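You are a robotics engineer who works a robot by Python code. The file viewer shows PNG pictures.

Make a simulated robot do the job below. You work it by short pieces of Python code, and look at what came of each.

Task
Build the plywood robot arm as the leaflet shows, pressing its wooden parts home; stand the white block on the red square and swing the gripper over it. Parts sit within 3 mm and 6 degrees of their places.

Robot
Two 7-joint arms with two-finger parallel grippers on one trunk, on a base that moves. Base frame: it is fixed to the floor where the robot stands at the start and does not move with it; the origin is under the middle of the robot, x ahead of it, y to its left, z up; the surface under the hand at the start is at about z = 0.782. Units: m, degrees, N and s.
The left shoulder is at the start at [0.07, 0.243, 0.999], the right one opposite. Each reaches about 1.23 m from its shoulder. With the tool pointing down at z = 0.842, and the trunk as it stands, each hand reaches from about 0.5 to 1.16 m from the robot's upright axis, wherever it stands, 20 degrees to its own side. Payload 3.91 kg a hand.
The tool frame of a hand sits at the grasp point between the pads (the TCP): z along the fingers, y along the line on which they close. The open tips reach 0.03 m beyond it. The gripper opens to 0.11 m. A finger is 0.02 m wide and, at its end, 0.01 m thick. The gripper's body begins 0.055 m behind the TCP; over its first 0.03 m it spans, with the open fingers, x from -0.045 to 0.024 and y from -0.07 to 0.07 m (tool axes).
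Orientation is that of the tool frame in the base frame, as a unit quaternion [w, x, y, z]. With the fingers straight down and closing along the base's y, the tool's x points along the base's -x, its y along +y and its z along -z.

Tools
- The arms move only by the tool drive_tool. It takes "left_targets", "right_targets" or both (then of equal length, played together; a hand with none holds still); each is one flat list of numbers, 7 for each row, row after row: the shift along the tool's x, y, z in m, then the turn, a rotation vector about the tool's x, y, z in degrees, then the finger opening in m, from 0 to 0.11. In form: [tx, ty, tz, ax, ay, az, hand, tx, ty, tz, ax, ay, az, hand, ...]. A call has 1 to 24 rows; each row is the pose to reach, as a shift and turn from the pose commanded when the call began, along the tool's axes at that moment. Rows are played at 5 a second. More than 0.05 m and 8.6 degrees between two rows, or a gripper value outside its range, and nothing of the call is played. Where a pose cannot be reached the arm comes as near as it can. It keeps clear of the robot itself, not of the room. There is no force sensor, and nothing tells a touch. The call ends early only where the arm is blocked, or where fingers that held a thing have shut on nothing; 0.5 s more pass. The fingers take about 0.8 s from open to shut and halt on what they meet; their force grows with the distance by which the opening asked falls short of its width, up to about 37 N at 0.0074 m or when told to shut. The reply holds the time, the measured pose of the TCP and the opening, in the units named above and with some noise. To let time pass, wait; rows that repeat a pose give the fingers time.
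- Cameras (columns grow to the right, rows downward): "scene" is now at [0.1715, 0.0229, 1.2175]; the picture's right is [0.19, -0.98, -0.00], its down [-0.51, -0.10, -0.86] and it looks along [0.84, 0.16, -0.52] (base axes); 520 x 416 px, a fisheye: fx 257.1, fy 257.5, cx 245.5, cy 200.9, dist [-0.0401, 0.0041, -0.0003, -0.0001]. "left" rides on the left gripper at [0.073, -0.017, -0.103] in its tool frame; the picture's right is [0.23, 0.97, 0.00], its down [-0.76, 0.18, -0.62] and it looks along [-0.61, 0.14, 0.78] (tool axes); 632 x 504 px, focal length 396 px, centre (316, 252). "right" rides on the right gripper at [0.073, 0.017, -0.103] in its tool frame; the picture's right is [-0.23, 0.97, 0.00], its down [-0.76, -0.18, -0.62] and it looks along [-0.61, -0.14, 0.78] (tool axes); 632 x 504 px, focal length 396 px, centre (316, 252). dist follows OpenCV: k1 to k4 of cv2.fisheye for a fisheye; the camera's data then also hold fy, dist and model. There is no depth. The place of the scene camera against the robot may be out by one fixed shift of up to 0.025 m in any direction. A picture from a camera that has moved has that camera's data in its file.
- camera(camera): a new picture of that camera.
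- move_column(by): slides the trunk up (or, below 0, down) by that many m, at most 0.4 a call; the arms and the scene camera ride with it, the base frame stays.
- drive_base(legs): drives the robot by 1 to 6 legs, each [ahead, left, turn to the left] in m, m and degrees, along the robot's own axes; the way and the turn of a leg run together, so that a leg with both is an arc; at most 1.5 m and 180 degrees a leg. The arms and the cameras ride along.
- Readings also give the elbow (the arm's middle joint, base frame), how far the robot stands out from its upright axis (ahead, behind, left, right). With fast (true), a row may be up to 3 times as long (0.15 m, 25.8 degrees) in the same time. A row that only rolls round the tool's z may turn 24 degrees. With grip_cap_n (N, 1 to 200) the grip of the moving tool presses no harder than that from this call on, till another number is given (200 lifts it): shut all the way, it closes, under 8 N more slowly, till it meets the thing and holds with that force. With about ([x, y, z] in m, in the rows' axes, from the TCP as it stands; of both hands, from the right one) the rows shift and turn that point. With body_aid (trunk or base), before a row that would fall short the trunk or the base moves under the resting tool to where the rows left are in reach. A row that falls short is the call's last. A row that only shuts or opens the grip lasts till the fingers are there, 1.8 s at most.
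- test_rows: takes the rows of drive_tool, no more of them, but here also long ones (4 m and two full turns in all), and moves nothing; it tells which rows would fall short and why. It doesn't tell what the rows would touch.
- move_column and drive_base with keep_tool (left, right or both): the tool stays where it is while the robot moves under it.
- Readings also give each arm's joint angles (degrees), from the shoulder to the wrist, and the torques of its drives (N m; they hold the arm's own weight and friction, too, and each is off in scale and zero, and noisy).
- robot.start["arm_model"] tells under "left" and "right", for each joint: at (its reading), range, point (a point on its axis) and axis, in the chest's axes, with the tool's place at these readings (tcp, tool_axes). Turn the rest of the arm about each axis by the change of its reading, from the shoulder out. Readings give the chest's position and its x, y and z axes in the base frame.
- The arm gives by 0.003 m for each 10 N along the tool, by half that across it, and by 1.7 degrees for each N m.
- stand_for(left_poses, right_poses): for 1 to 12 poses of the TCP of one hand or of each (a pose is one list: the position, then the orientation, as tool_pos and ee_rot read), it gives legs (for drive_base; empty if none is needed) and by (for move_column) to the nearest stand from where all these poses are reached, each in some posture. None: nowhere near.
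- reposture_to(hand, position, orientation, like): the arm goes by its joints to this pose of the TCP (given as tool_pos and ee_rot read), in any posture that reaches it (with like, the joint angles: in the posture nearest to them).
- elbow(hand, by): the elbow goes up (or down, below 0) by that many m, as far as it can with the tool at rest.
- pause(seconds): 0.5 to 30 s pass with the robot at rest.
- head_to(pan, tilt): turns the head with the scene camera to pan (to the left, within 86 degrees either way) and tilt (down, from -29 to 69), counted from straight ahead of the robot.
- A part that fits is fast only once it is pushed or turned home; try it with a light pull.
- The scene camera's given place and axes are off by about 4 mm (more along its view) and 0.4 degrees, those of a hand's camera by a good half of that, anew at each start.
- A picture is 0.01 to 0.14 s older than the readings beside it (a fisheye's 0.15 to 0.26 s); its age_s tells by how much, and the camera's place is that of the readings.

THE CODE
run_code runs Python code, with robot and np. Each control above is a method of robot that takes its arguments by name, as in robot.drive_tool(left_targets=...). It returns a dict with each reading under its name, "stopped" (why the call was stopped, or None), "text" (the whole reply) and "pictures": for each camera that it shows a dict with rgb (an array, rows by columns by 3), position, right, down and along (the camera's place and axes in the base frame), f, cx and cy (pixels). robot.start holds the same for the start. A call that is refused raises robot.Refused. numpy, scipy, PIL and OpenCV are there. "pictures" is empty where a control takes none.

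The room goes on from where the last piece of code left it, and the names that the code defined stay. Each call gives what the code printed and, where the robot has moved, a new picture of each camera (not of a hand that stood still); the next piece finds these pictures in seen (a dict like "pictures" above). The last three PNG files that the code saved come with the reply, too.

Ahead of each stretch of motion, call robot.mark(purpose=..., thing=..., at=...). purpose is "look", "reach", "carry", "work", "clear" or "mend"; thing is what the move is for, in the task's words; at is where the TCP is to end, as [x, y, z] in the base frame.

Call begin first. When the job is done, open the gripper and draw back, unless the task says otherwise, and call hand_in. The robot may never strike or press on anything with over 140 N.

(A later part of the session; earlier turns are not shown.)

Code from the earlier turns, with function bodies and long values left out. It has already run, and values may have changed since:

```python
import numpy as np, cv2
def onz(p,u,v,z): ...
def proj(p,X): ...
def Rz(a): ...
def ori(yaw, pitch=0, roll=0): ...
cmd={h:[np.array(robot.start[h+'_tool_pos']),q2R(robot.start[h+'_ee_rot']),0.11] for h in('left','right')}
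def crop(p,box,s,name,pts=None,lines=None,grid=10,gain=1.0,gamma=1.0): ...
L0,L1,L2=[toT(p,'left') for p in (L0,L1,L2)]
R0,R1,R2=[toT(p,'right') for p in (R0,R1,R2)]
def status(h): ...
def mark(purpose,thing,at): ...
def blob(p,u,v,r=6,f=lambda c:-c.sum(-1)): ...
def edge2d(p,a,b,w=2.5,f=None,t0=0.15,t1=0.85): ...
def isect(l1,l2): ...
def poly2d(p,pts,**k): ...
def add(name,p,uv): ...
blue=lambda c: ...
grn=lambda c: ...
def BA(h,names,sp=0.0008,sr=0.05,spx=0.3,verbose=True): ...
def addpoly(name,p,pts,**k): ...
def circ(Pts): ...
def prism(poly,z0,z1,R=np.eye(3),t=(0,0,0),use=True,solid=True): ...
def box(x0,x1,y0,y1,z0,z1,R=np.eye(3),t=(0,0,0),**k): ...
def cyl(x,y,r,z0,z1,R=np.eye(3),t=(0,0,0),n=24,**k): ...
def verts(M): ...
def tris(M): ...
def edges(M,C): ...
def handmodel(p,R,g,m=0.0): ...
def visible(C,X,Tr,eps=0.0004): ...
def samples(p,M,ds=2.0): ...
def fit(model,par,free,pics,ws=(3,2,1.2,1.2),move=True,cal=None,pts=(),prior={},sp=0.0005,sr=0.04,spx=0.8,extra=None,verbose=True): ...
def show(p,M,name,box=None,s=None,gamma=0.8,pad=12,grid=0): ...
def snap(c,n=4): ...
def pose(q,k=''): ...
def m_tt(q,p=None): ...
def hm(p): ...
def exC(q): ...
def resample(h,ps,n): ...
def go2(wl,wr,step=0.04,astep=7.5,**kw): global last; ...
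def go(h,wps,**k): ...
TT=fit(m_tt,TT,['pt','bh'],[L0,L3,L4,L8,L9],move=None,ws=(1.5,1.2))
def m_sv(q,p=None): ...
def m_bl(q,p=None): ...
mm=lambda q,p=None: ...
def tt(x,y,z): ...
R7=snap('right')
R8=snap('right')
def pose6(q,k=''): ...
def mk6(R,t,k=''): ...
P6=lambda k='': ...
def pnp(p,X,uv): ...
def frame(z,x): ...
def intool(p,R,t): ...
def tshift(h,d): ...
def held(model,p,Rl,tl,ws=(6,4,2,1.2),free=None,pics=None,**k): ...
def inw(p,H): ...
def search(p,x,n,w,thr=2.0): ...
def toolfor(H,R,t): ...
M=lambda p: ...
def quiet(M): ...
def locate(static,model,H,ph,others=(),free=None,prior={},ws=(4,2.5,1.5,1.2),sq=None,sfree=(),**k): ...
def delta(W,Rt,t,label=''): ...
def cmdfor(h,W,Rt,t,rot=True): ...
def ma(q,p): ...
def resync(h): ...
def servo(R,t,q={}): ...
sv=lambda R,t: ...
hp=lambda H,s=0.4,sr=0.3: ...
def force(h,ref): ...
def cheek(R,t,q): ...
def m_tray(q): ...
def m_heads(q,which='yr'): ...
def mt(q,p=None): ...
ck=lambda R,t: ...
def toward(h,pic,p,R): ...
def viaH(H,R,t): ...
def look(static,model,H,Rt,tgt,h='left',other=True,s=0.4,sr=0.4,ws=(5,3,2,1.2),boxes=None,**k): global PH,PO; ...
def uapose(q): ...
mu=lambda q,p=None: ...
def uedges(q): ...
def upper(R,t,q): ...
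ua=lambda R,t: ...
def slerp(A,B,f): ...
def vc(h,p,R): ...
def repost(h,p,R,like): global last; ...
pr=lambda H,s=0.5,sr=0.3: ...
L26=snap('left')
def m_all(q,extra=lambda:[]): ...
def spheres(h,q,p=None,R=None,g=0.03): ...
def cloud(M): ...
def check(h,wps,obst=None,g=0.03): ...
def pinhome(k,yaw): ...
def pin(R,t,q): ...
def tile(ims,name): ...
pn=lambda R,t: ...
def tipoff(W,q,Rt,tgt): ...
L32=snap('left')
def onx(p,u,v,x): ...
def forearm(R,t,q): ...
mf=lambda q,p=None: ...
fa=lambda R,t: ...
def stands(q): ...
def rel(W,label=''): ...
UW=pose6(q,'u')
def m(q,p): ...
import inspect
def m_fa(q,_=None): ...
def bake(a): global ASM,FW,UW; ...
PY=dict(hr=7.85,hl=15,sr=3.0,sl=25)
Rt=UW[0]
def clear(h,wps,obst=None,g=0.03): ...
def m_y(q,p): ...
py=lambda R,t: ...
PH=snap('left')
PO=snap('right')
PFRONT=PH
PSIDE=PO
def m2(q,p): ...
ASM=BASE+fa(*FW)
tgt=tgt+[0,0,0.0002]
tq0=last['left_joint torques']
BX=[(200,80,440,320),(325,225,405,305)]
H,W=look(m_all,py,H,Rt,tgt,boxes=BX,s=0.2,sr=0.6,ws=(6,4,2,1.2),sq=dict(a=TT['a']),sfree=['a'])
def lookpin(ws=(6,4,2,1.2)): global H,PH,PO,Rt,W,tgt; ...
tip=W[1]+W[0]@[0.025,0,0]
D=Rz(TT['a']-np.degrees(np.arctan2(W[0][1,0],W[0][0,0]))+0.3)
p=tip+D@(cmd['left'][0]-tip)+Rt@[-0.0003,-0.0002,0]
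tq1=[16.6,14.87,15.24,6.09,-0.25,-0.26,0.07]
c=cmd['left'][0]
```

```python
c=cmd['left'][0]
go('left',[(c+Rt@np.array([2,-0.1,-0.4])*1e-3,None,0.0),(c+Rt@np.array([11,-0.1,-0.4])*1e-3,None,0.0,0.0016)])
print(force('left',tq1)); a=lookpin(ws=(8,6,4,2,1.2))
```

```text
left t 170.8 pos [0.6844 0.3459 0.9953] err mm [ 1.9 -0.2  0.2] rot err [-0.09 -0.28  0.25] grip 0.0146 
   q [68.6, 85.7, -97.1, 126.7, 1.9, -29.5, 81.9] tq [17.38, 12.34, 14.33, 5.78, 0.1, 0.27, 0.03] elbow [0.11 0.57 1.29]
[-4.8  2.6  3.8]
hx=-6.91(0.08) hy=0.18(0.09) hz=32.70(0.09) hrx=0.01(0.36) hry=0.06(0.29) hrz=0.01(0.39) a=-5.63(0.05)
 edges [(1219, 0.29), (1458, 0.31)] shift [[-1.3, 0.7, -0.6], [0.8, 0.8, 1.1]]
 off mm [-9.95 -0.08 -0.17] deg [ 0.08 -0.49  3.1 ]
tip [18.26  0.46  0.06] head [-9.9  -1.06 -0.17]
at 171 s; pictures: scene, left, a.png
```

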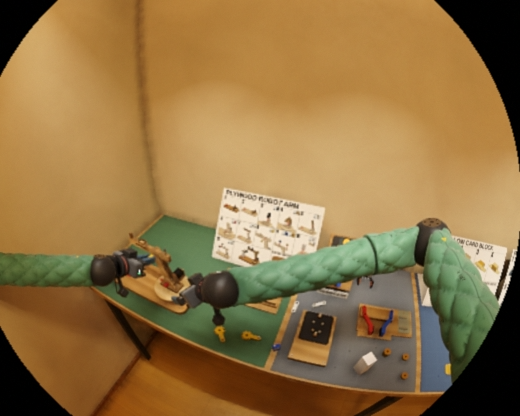

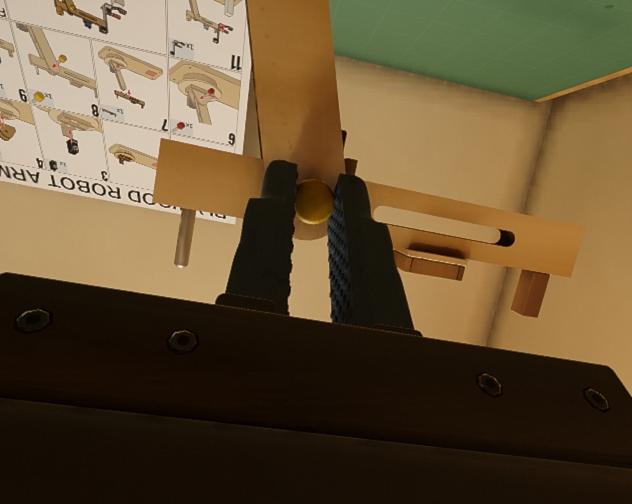

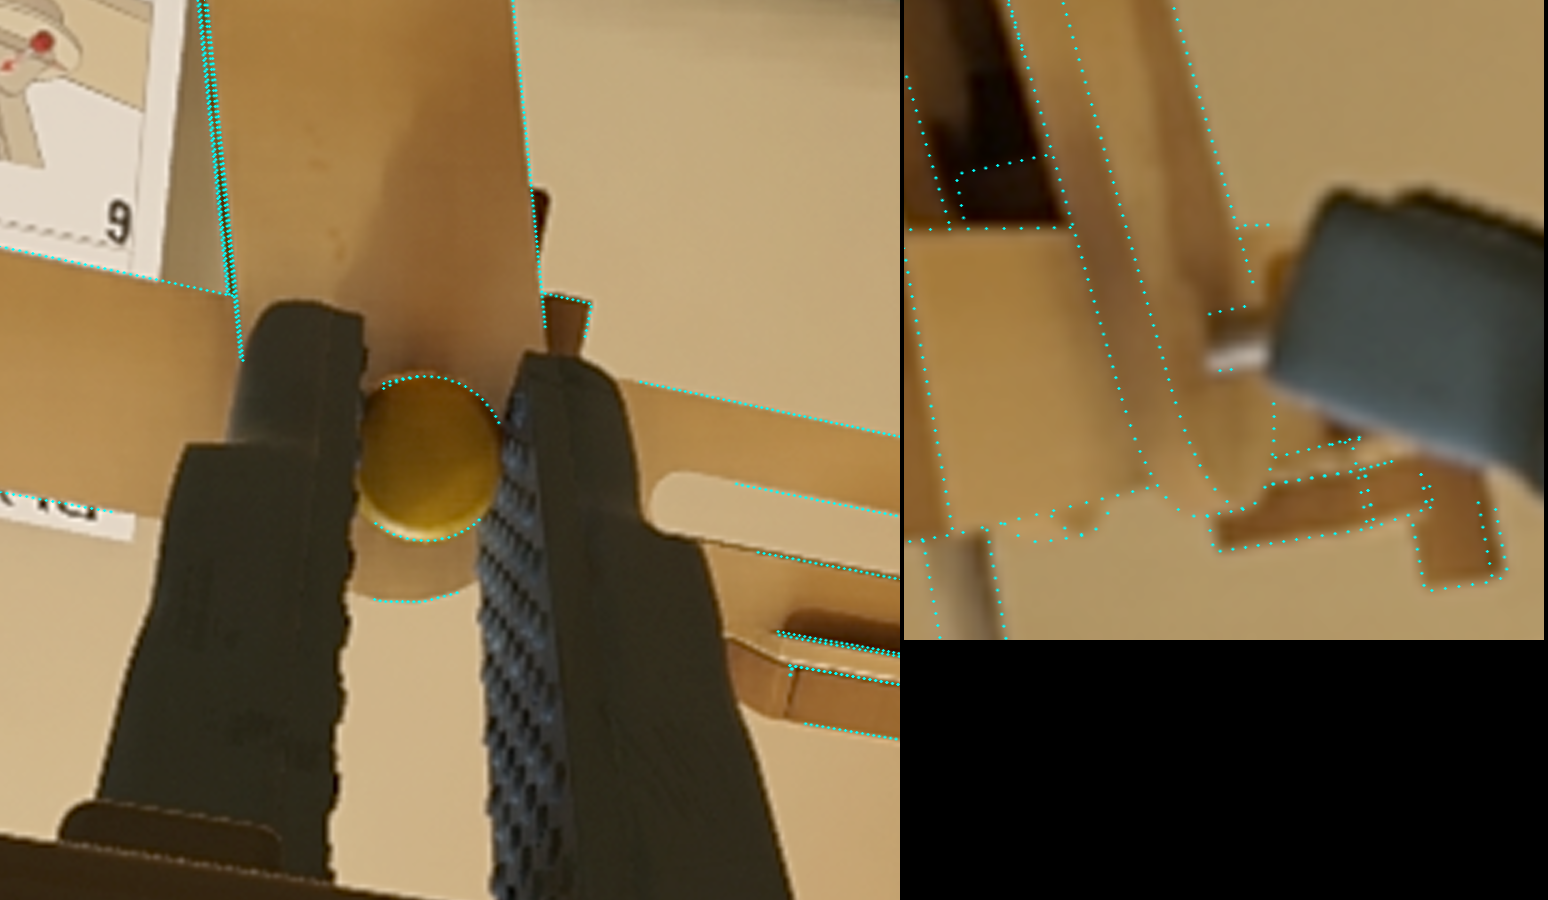

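```python
tip=W[1]+W[0]@[0.019,0,0]
D=Rz(TT['a']-np.degrees(np.arctan2(W[0][1,0],W[0][0,0]))+0.4)
p=tip+D@(cmd['left'][0]-tip)+Rt@[-0.0003,0.0003,0.0007]
go('left',[(p,D@cmd['left'][1],0.0),(p+Rt[:,0]*0.0033,None,0.0,0.0008)],astep=1.0)
print(force('left',tq1)); a=lookpin(ws=(8,6,4,2,1.2))
```

```text
left t 172.5 pos [0.6858 0.3482 0.995 ] err mm [ 0.2 -0.4 -0.8] rot err [-0.18 -0.05  0.25] grip 0.0146 
   q [69.1, 86.0, -97.1, 125.8, 4.2, -26.0, 78.6] tq [18.86, 12.54, 16.75, 6.03, -0.2, 0.33, 0.01] elbow [0.11 0.57 1.29]
[-5.3  2.5  0.1]
hx=-6.90(0.08) hy=0.17(0.09) hz=32.71(0.09) hrx=0.01(0.36) hry=0.09(0.30) hrz=0.01(0.39) a=-6.10(0.05)
 edges [(1247, 0.28), (1447, 0.3)] shift [[-0.9, 0.1, -0.2], [0.8, 0.7, 1.1]]
 off mm [-8.22  0.25  0.4 ] deg [ 0.07 -0.22  0.9 ]
tip [20.   -0.18  0.5 ] head [-8.2  -0.62  0.4 ]
at 173 s; pictures: scene, a.png
```

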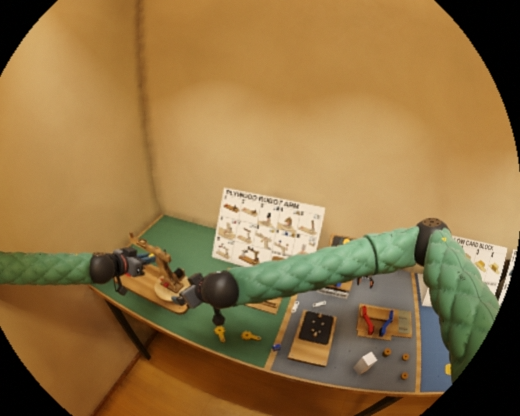

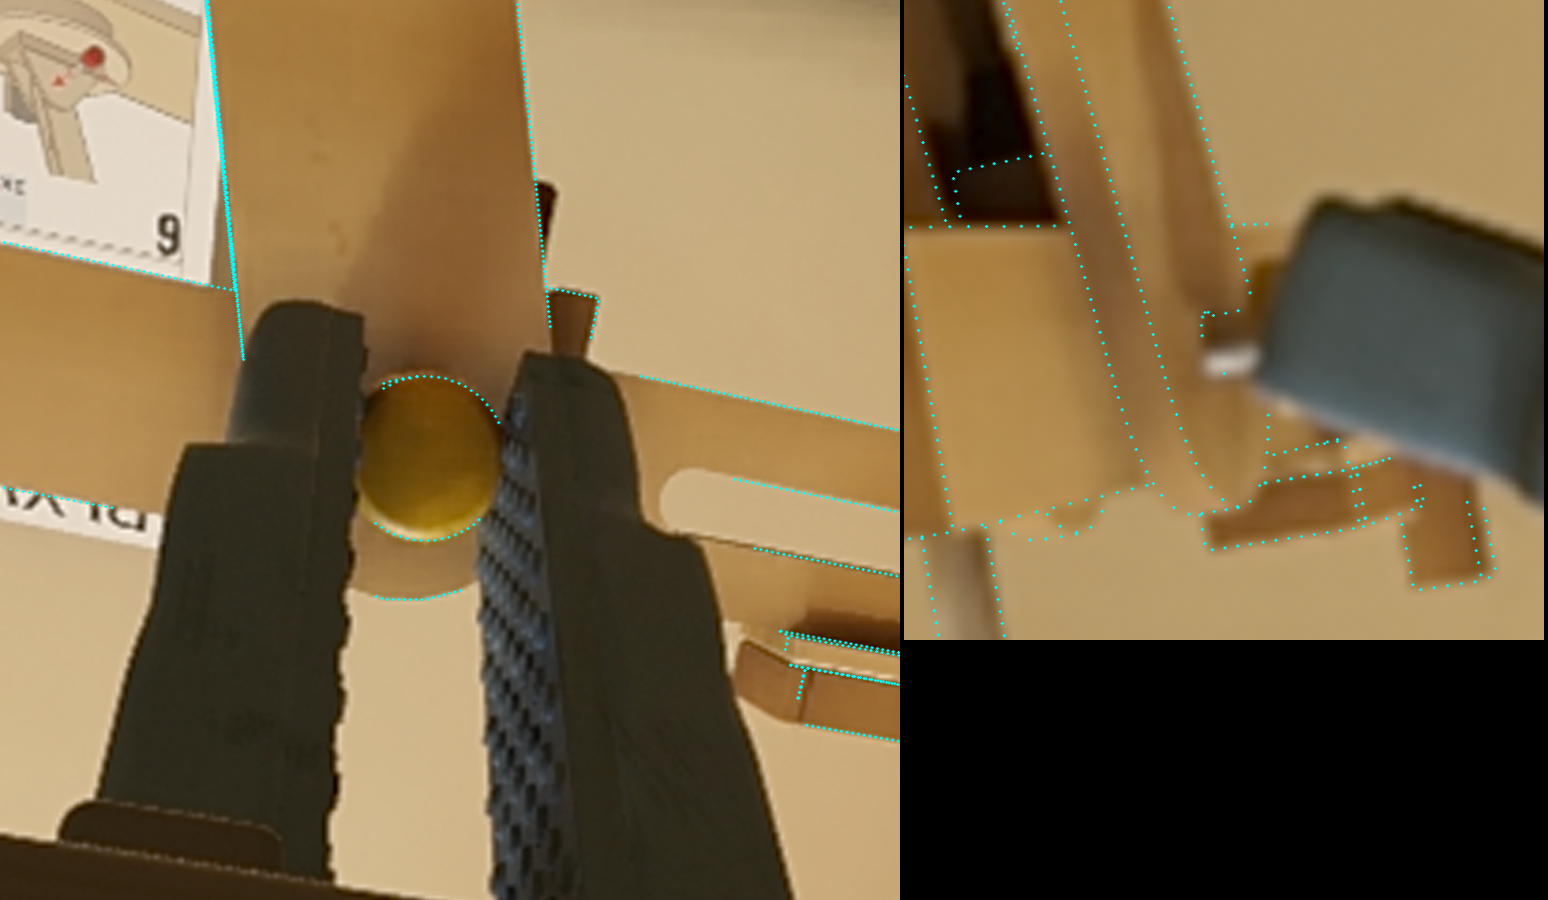

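```python
c=cmd['left'][0]
go('left',[(c+Rt@np.array([0.8,0.5,0.1])*1e-3,None,0.0),(c+Rt@np.array([8.0,0.6,0.1])*1e-3,None,0.0,0.001)])
print(force('left',tq1)); a=lookpin(ws=(10,6,4,2,1.2))
```

```text
left t 174.4 pos [0.6931 0.3483 0.9949] err mm [-0.6  0.1 -1. ] rot err [-0.15 -0.04  0.07] grip 0.0146 
   q [73.6, 85.2, -101.6, 125.0, 4.1, -25.7, 79.2] tq [19.99, 9.86, 16.18, 4.36, -0.54, -0.29, 0.25] elbow [0.12 0.58 1.29]
[-11.9   0.9   3.4]
hx=-6.89(0.08) hy=0.19(0.09) hz=32.71(0.09) hrx=0.04(0.37) hry=-0.01(0.32) hrz=0.02(0.39) a=-7.25(0.05)
 edges [(1288, 0.31), (1405, 0.3)] shift [[-0.8, -0.5, -0.2], [0.8, 0.7, 1.1]]
 off mm [-1.58 -0.21 -0.08] deg [ 0.12 -0.34  1.83]
tip [26.65  0.49  0.08] head [-1.54 -0.41 -0.08]
at 174 s; pictures: scene, left, a.png
```

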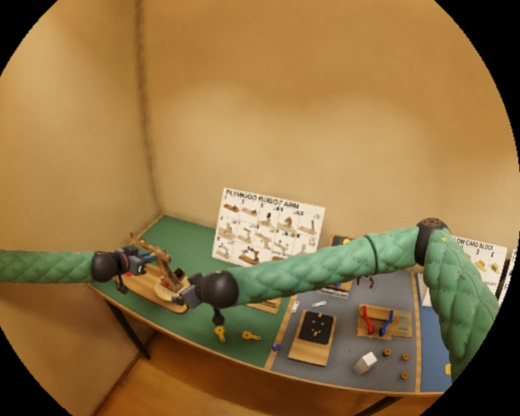

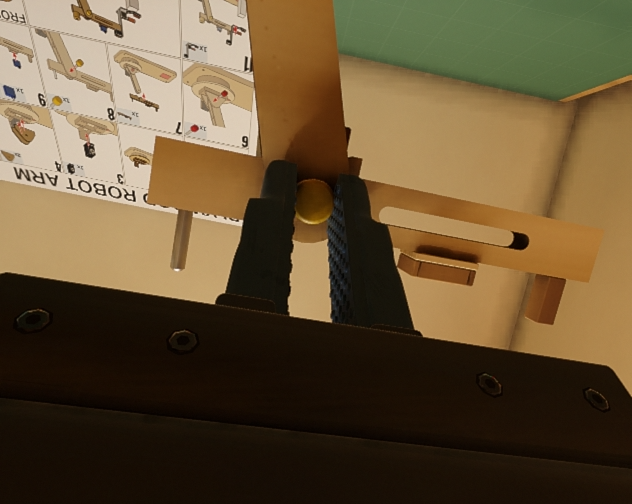

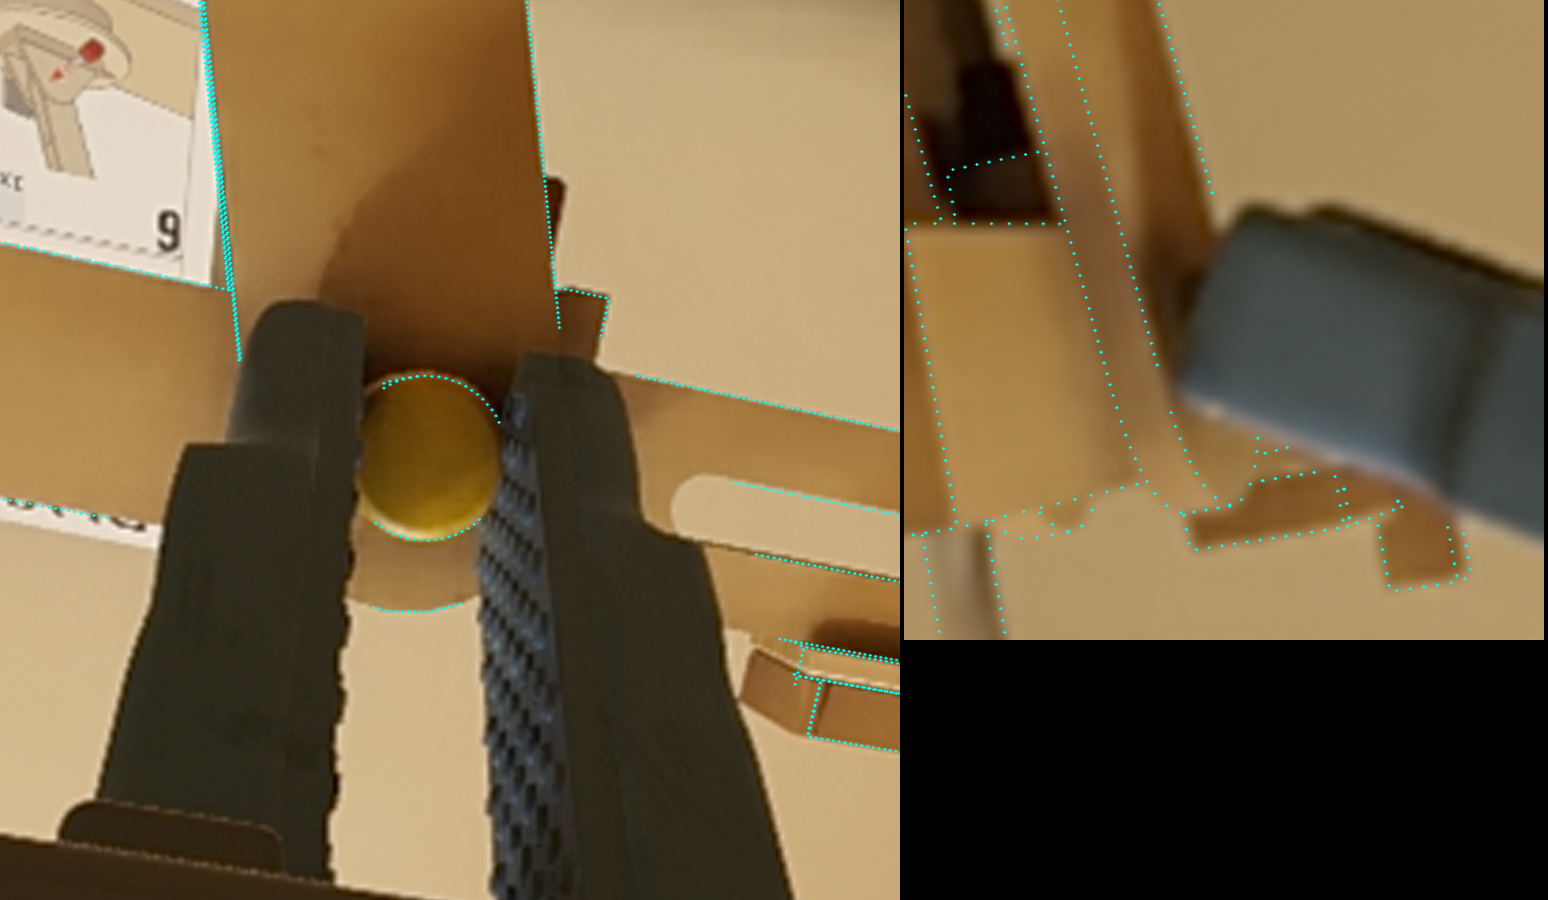

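```python
def ov(p,pts,box,s=16,gamma=0.6):
    x0,y0,x1,y1=box; im=cv2.resize(p['rgb'][y0:y1,x0:x1],None,fx=s,fy=s,interpolation=cv2.INTER_CUBIC); im=(255*(im/255.)**gamma).astype(np.uint8)
    for P,c in pts:
        for u,v in proj(p,P): cv2.circle(im,(int((u-x0+0.5)*s),int((v-y0+0.5)*s)),1,c,-1)
    return im
an=np.linspace(0,2*np.pi,40)
ring=lambda R,t,x,r:t+np.c_[np.full(40,x),r*np.cos(an),r*np.sin(an)]*1e-3@R.T
W0=inw(PFRONT,H)
i1=ov(PSIDE,[(ring(*W0,0,7.85),(0,255,255)),(ring(*W0,28.2,3),(0,255,255))],(380,240,430,275))
i2=ov(PO,[(ring(*W,0,7.85),(0,255,255)),(ring(Rt,tgt,0,7.85),(255,0,0))],(345,250,395,285))
from PIL import Image
Image.fromarray(np.hstack([i1,i2])).save('a.png')
```

```text
at 174 s; pictures: a.png
```

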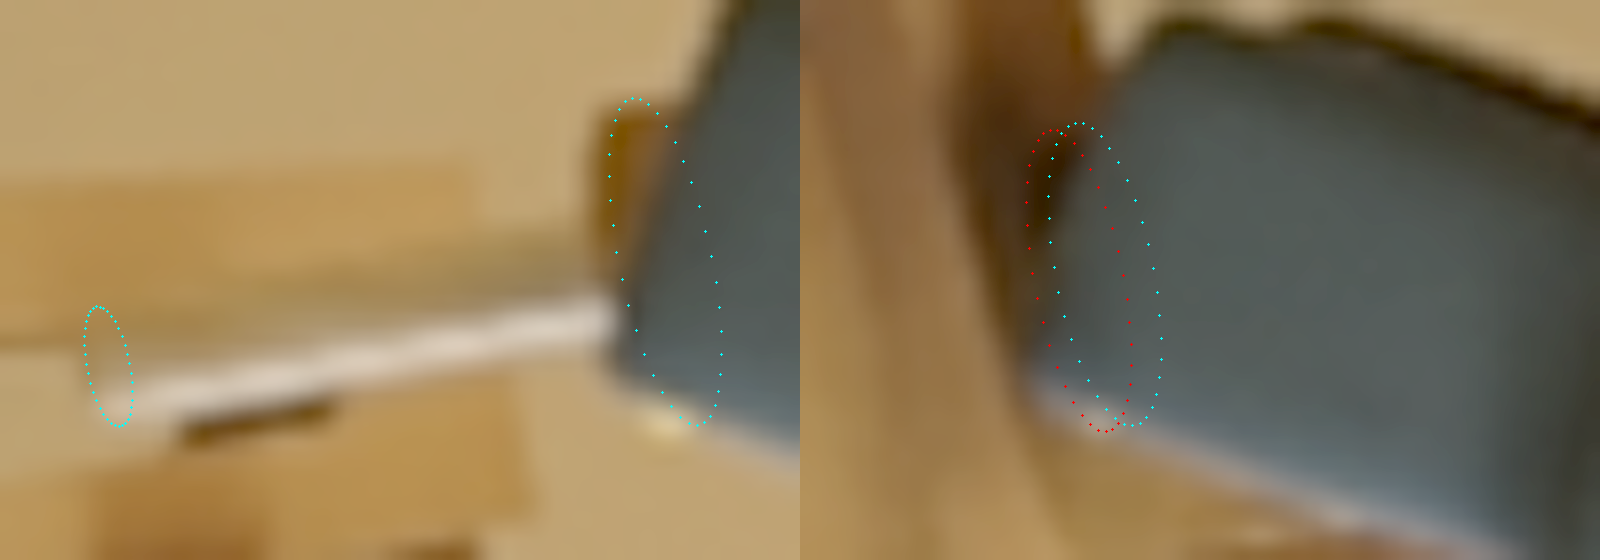

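```python
c0=tt(0,0,0); pc,Rc=cmd['left'][0]-Rt[:,0]*0.0012,cmd['left'][1].copy()
wp=[(c0+Rz(a)@(pc-c0),Rz(a)@Rc,0.0) for a in np.linspace(1.2,7.0,6)]
mark('work','turntable',wp[-1][0])
go('left',wp)
print(force('left',tq1)); bake(-0.3); a=lookpin(ws=(10,6,4,2,1.2))
```

```text
left t 175.9 pos [0.6893 0.3439 0.9957] err mm [ 1.2  0.6 -0.3] rot err [0.02 0.17 0.25] grip 0.0146 
   q [72.3, 84.3, -100.6, 127.6, 1.9, -35.5, 84.5] tq [21.9, 10.28, 18.03, 7.0, -0.57, 0.33, -0.01] elbow [0.12 0.58 1.29]
[-7.3  2.8 -1.7]
hx=-6.89(0.08) hy=0.19(0.09) hz=32.71(0.09) hrx=0.06(0.38) hry=-0.02(0.32) hrz=0.03(0.39) a=-0.67(0.05)
 edges [(1289, 0.27), (1342, 0.32)] shift [[-0.9, -0.7, -0.9], [1.1, 0.4, 1.1]]
 off mm [-1.77 -0.55  0.52] deg [ 0.17 -0.06  2.39]
tip [26.41  0.61  0.55] head [-1.77 -0.57  0.52]
at 176 s; pictures: scene, left, a.png
```

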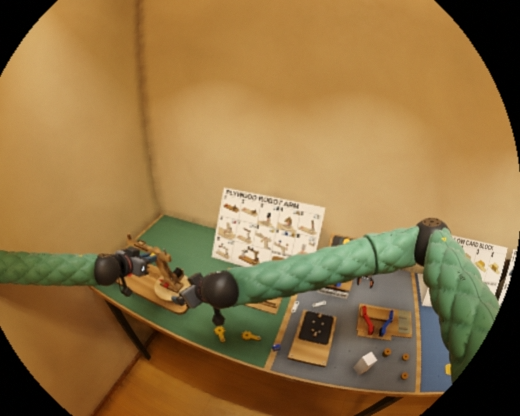

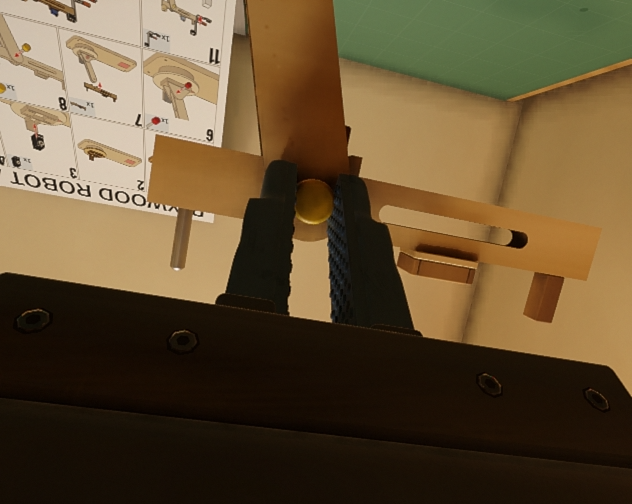

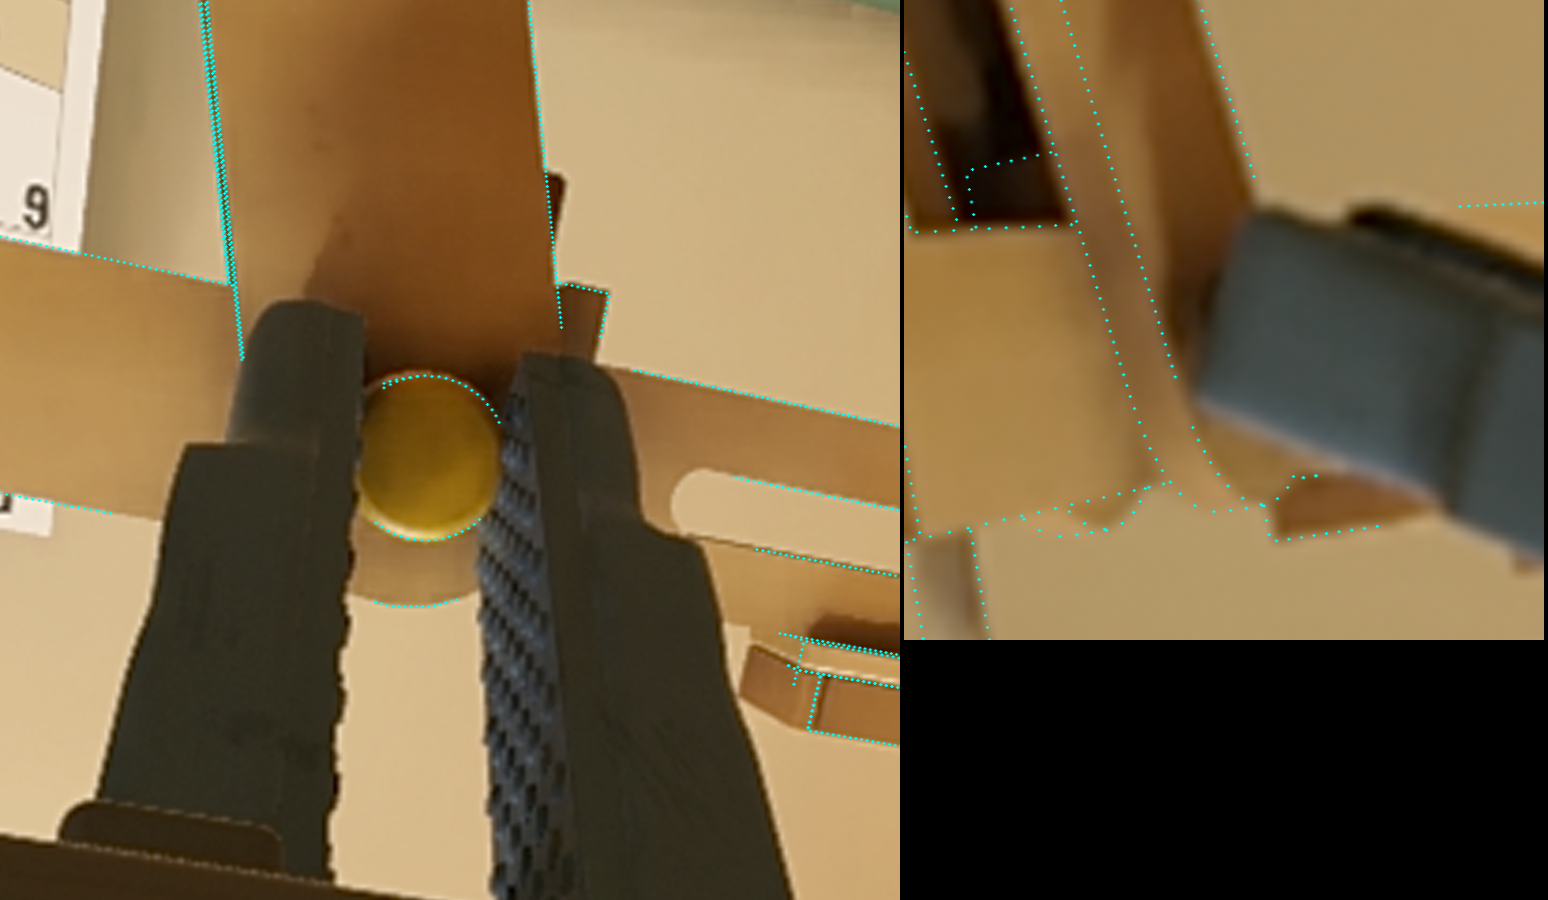

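```python
c=cmd['left'][0]-Rt[:,0]*0.0006
pe=np.array([0.635,0.352,1.035]); mark('clear','yellow pin',pe)
go('left',[(c,None,0.0),(None,None,0.03),(c+[-0.022,0,0.008],None,0.05,0.012),(pe,ori(0,56),0.11,0.02)])
PH=snap('left'); PO=snap('right')
def m3(q,p):
    D=Rz(q['a']-TT['a']); c=tt(0,0,0)
    return m_all(q)+pin(D@Rt,c+D@(tgt+Rt@np.array([q['dx'],q['dy'],q['dz']])*1e-3-c),dict(PY,sl=27))
q=fit(m3,dict(a=TT['a'],dx=-0.3,dy=0,dz=0),['a','dx','dy','dz'],[PH,PO],ws=(8,5,3,2,1.2))
tile([show(PH,m3(q,0),None,gamma=0.8,box=(120,0,540,330)),show(PO,m3(q,0),None,gamma=0.7,box=(300,220,430,320))],'a.png')
```

```text
left t 178.1 pos [0.6365 0.3523 1.0349] err mm [ 1.5  0.3 -0.1] rot err [-0.    0.08  0.02] grip 0.1101 
   q [73.8, 91.9, -98.1, 132.8, 18.3, -33.5, 69.6] tq [13.67, 10.42, 14.68, 4.62, -0.21, 0.08, 0.1] elbow [0.05 0.57 1.31]
a=-0.74(0.05) dx=-1.20(0.24) dy=-0.35(0.11) dz=-0.43(0.11)
 edges [(1307, 0.25), (1539, 0.3)] shift [[-1.2, -0.5, -0.4], [0.8, 0.3, 1.4]]
at 178 s; pictures: scene, left, a.png
```

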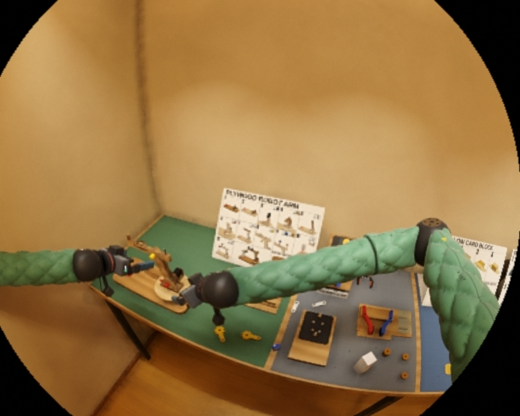

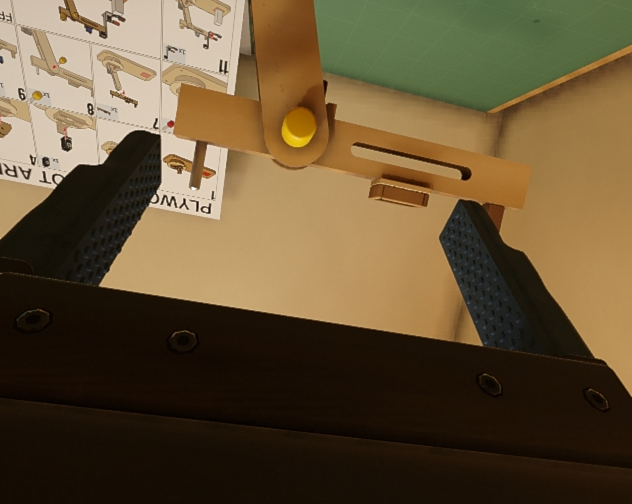

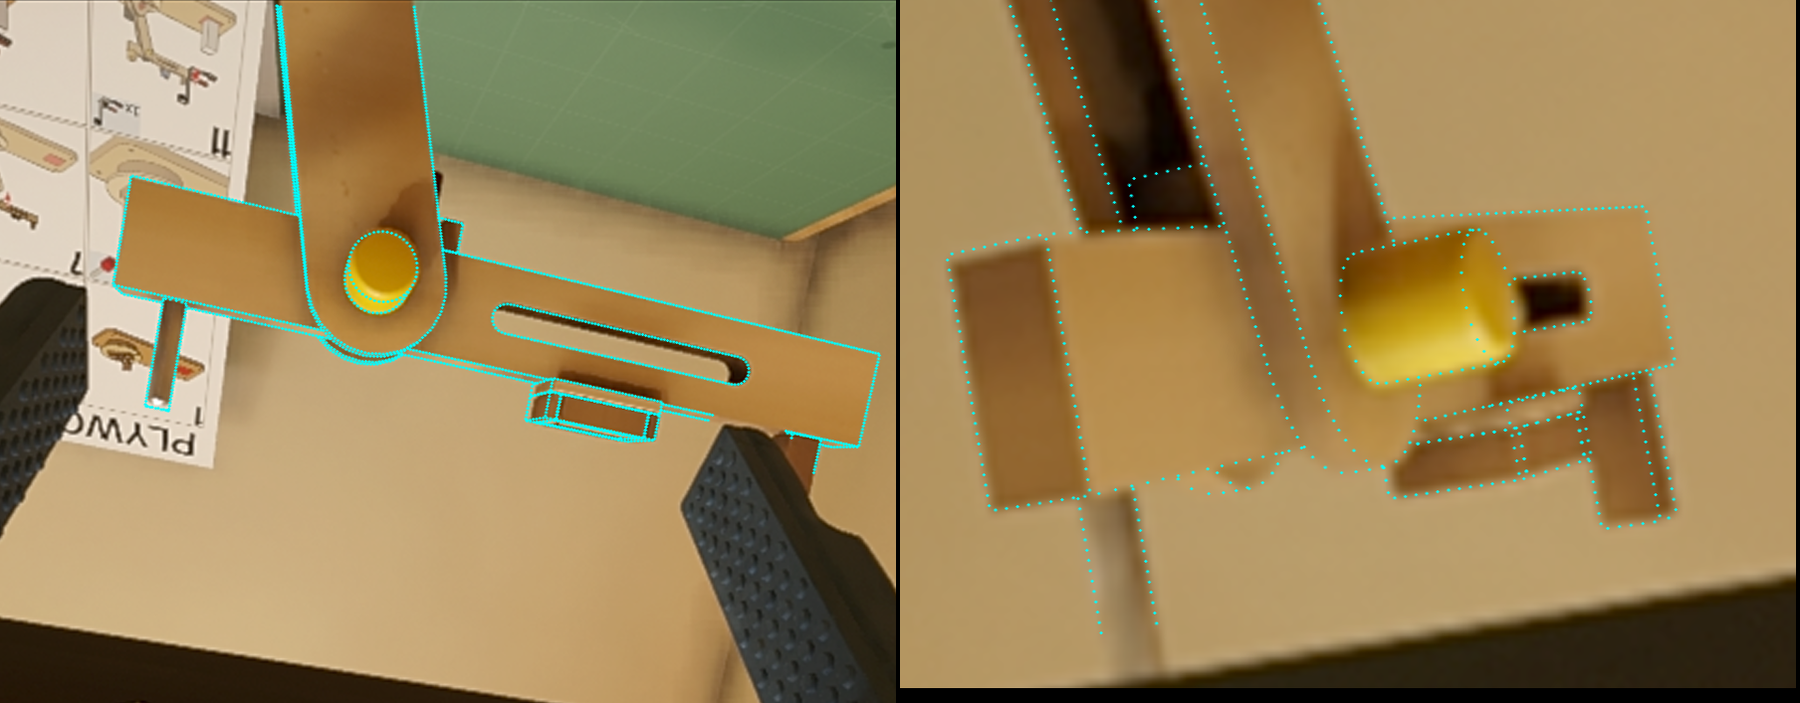

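```python
def m3(q,p):
    D=Rz(q['a']-TT['a']); c=tt(0,0,0)
    return m_all(q)+pin(D@Rt,c+D@(tgt+Rt@np.array([q['dx'],q['dy'],q['dz']])*1e-3-c),dict(PY,sl=27,hl=q['hl'],hr=q['hr']))
q=fit(m3,dict(q,hl=15.5,hr=7.9,dx=-0.6),['a','dx','dy','dz','hl','hr'],[PH,PO],ws=(3,2,1.2,1.2))
ypin=m3(q,0)[-2:]; bake(q['a']); ASM=ASM+ypin; POBS=PH
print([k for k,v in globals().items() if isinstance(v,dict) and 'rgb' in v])
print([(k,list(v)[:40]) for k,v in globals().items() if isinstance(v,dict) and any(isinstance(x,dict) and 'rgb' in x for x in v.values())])
```

```text
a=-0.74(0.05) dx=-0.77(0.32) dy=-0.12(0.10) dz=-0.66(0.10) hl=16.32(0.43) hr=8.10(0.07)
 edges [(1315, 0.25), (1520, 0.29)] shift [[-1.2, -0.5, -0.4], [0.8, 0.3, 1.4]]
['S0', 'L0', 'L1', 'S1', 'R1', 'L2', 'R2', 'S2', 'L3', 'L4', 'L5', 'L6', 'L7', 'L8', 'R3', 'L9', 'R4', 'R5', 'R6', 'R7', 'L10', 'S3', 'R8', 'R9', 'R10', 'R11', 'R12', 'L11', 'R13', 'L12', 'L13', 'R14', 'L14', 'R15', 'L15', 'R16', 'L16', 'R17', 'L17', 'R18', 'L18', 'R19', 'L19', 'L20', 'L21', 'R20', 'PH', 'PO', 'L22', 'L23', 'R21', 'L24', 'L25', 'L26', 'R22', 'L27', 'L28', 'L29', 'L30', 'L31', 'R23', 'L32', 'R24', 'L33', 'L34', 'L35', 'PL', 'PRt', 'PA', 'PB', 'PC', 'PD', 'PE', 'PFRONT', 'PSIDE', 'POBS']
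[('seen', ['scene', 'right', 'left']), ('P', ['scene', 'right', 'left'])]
at 178 s; pictures: none, as the robot has not moved
```

```python
import re
ALLP={k:v for k,v in globals().items() if isinstance(v,dict) and 'rgb' in v and re.match(r'^[LR]\d+$',k)}
def views(X,r=0.03,mx=8):
    out=[]
    for k,p in ALLP.items():
        d=np.array(X)-p['position']
        if d@p['along']<0.03: continue
        u,v=proj(p,np.array(X))[0]
        lim=(272+u*0.15) if p['hand']=='left' else (367-u*0.15)
        if -5<u<637 and -5<v<lim: out.append((round(float(d@p['along']),3),k,int(u),int(v)))
    return sorted(out)[:mx]
def sheet(X,r,name,mx=6,gamma=0.7):
    vs=views(X,mx=mx); print(vs); ims=[]
    for d,k,u,v in vs:
        h=int(396*r/d); ims.append(crop(ALLP[k],(u-h,v-h,u+h,v+h),580/(2*h),None,gamma=gamma,grid=0))
    ims=[cv2.resize(i,(580,580)) for i in ims]
    while len(ims)%3: ims.append(np.zeros((580,580,3),np.uint8))
    Image.fromarray(np.vstack([np.hstack(ims[i:i+3]) for i in range(0,len(ims),3)])).save(name)
print(list(R1))
sheet((0.657,-0.118,0.80),0.035,'a.png')
```

```text
['position', 'right', 'down', 'along', 'f', 'cx', 'cy', 'age_s', 'rgb', 'sd', 'hand', 'tR', 'tp', 'loose', 'tp0', 'tR0', 'ch', 'ch2']
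[(0.244, 'R7', 234, 91), (0.317, 'R1', 560, 61), (0.326, 'R8', 435, 292), (0.328, 'R11', 391, 300), (0.669, 'L11', 198, 263), (0.669, 'L12', 198, 263)]
at 178 s; pictures: a.png
```

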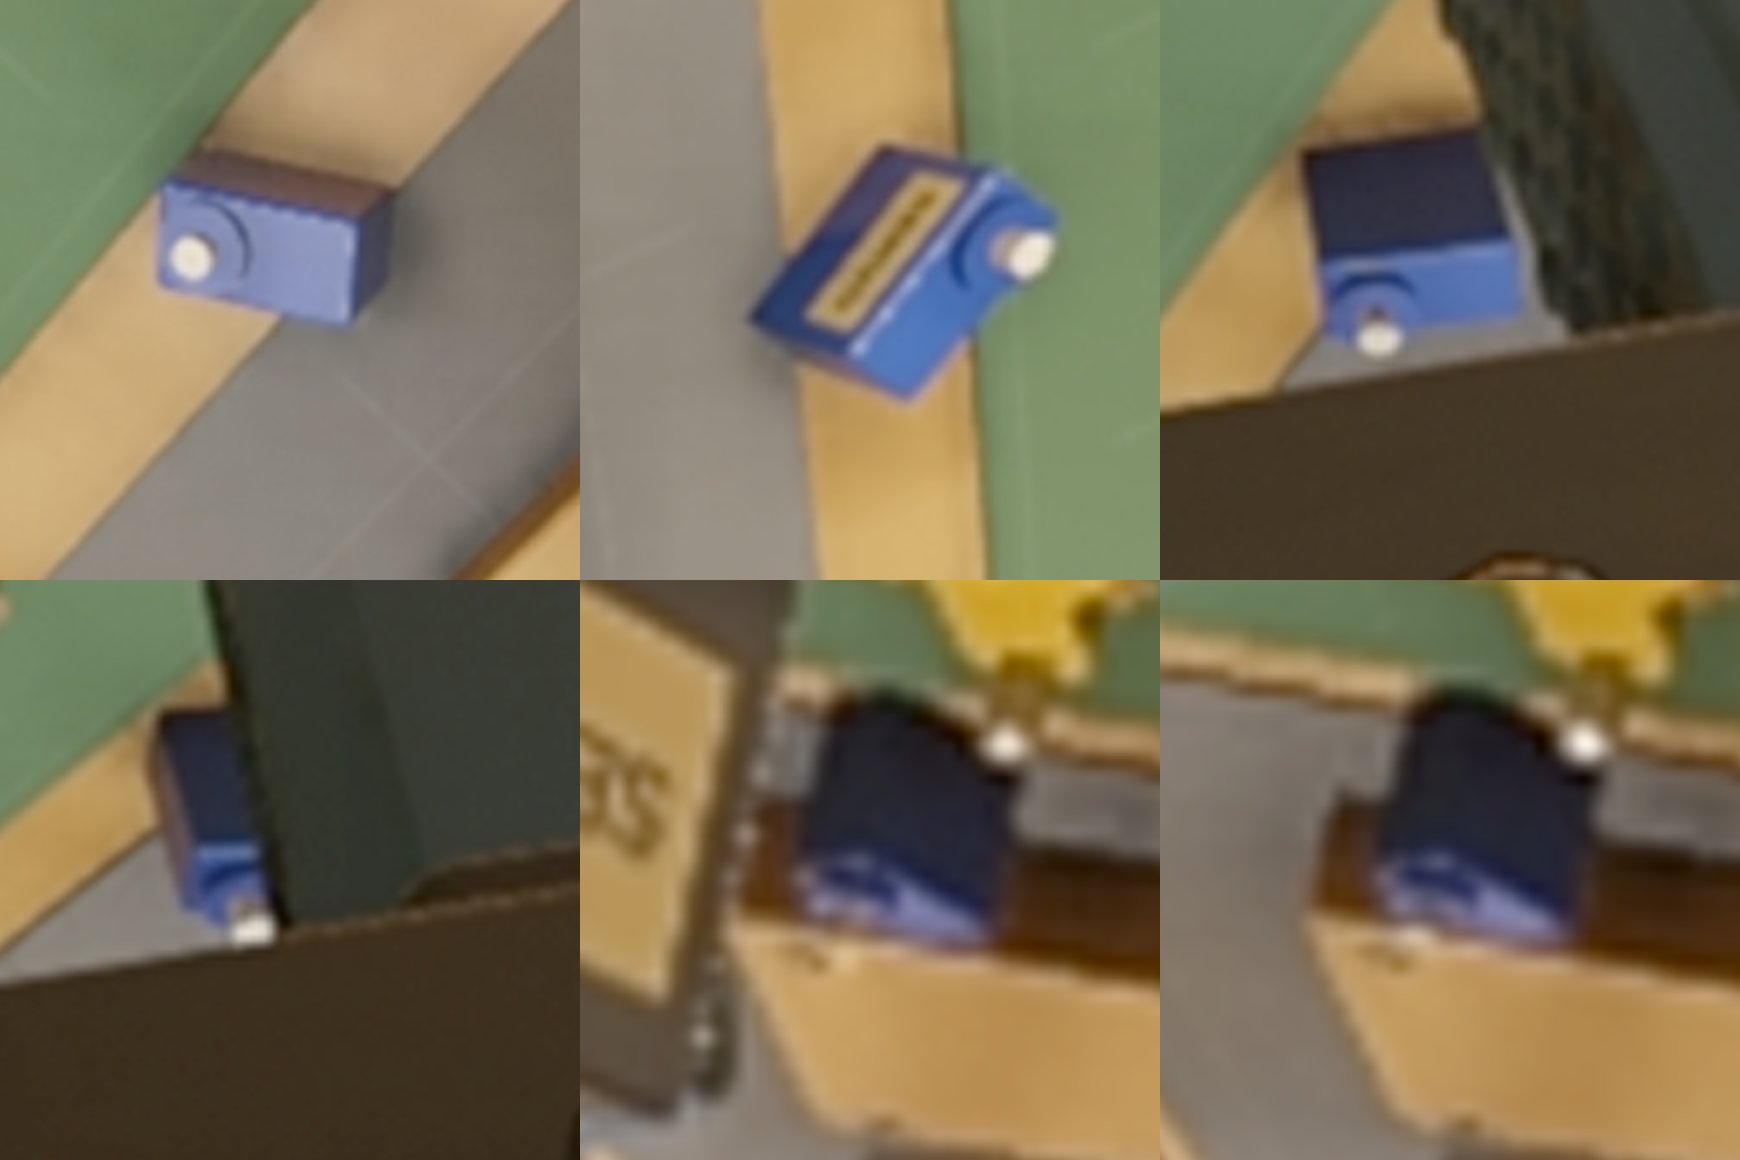

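```python
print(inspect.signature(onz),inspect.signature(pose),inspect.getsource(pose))
c=[onz(R7,u-.5,v-.5,0.805) for u,v in [(209.5,69.4),(247.1,77.5),(245.6,97.4),(208.9,90)]]
d=(c[0]+c[3]-c[1]-c[2])/2; m=np.mean(c,0); print(m,d,np.degrees(np.arctan2(d[1],d[0])))
def blue(R,t,q): return [box(-q['w'],q['w'],-q['l'],q['l'],0,q['h'],R,t),cyl(0,q['cy'],q['cr'],q['h'],q['h']+q['ch'],R,t),cyl(0,q['cy'],q['kr'],q['h']+q['ch'],q['h']+q['ch']+q['kh'],R,t,n=12)]
BS=dict(x=m[0]*1e3,y=m[1]*1e3,z=782.3,a=np.degrees(np.arctan2(d[1],d[0]))-90,w=6.1,l=11.5,h=22,cy=5.5,cr=5.5,ch=3,kr=2.4,kh=5)
BS=fit(lambda q,p:blue(*pose(q,''),q),BS,['x','y','a','w','l','h','cy','cr','ch','kr','kh'],[R7,R1,R8],ws=(5,3,2,1.2,1.2),prior=dict(ch=(3,1),cr=(5.5,0.5)))
tile([show(p,blue(*pose(BS,''),BS),None) for p in (R7,R1,R8)],'a.png')
im=crop(POBS,(0,0,250,220),4,None,grid=0); Image.fromarray(im[::-1,::-1].copy()).save('b.png')
print(views((1.05,0.15,0.92),mx=12))
```

```text
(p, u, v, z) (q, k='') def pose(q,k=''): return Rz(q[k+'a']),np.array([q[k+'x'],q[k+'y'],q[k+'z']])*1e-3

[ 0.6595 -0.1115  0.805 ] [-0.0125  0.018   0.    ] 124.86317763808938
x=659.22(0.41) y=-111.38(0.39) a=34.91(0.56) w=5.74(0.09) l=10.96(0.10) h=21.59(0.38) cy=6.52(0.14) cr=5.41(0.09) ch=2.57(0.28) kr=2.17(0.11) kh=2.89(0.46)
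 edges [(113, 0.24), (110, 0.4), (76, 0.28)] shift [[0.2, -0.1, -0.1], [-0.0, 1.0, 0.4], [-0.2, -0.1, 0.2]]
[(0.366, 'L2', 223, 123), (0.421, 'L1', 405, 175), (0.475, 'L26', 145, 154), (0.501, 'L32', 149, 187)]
at 178 s; pictures: a.png, b.png
```

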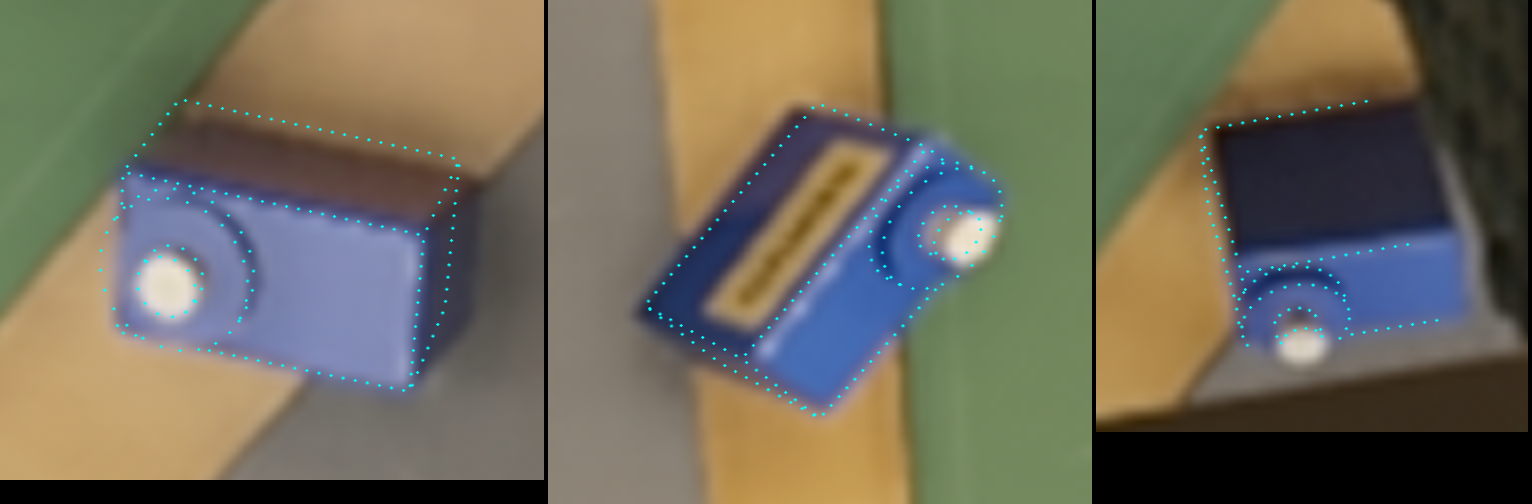

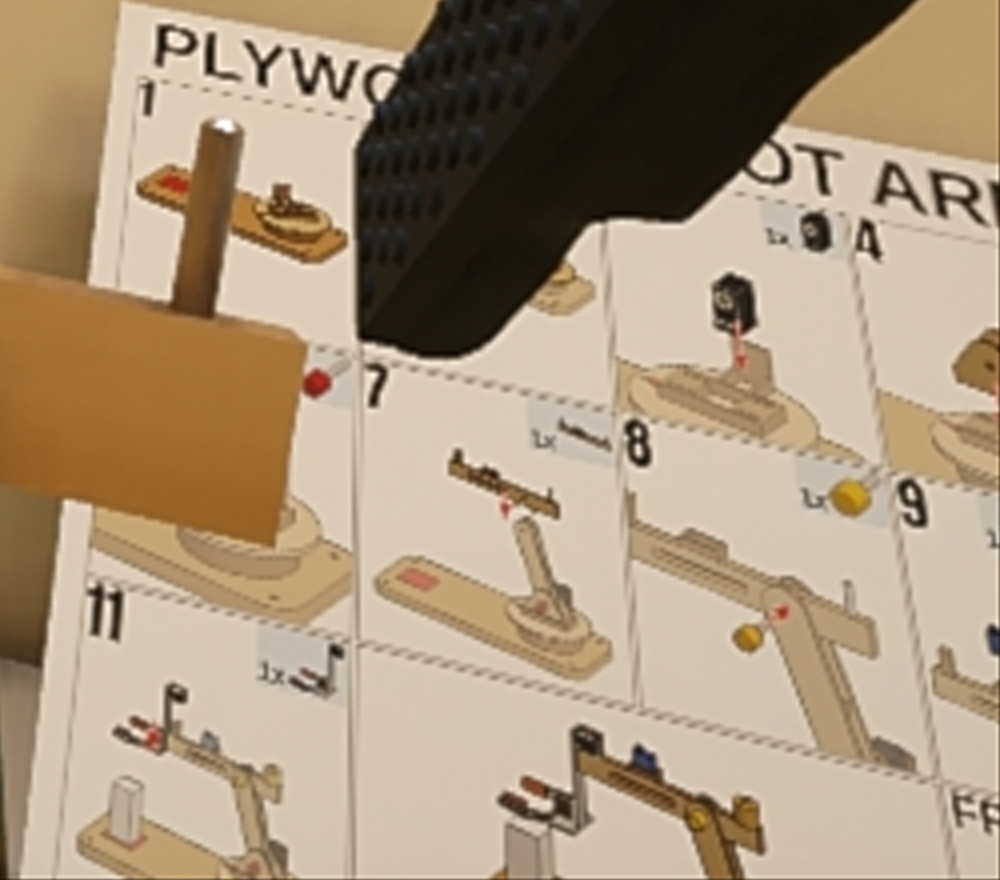

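```python
ims=[]
for p in (L2,L1,L26,L32):
    ims.append(p['rgb'][::-1,::-1][170:].copy())
Image.fromarray(np.vstack([np.hstack(ims[:2]),np.hstack(ims[2:])])).resize((1896,1002),Image.LANCZOS).save('a.png')
```

```text
at 178 s; pictures: a.png
```

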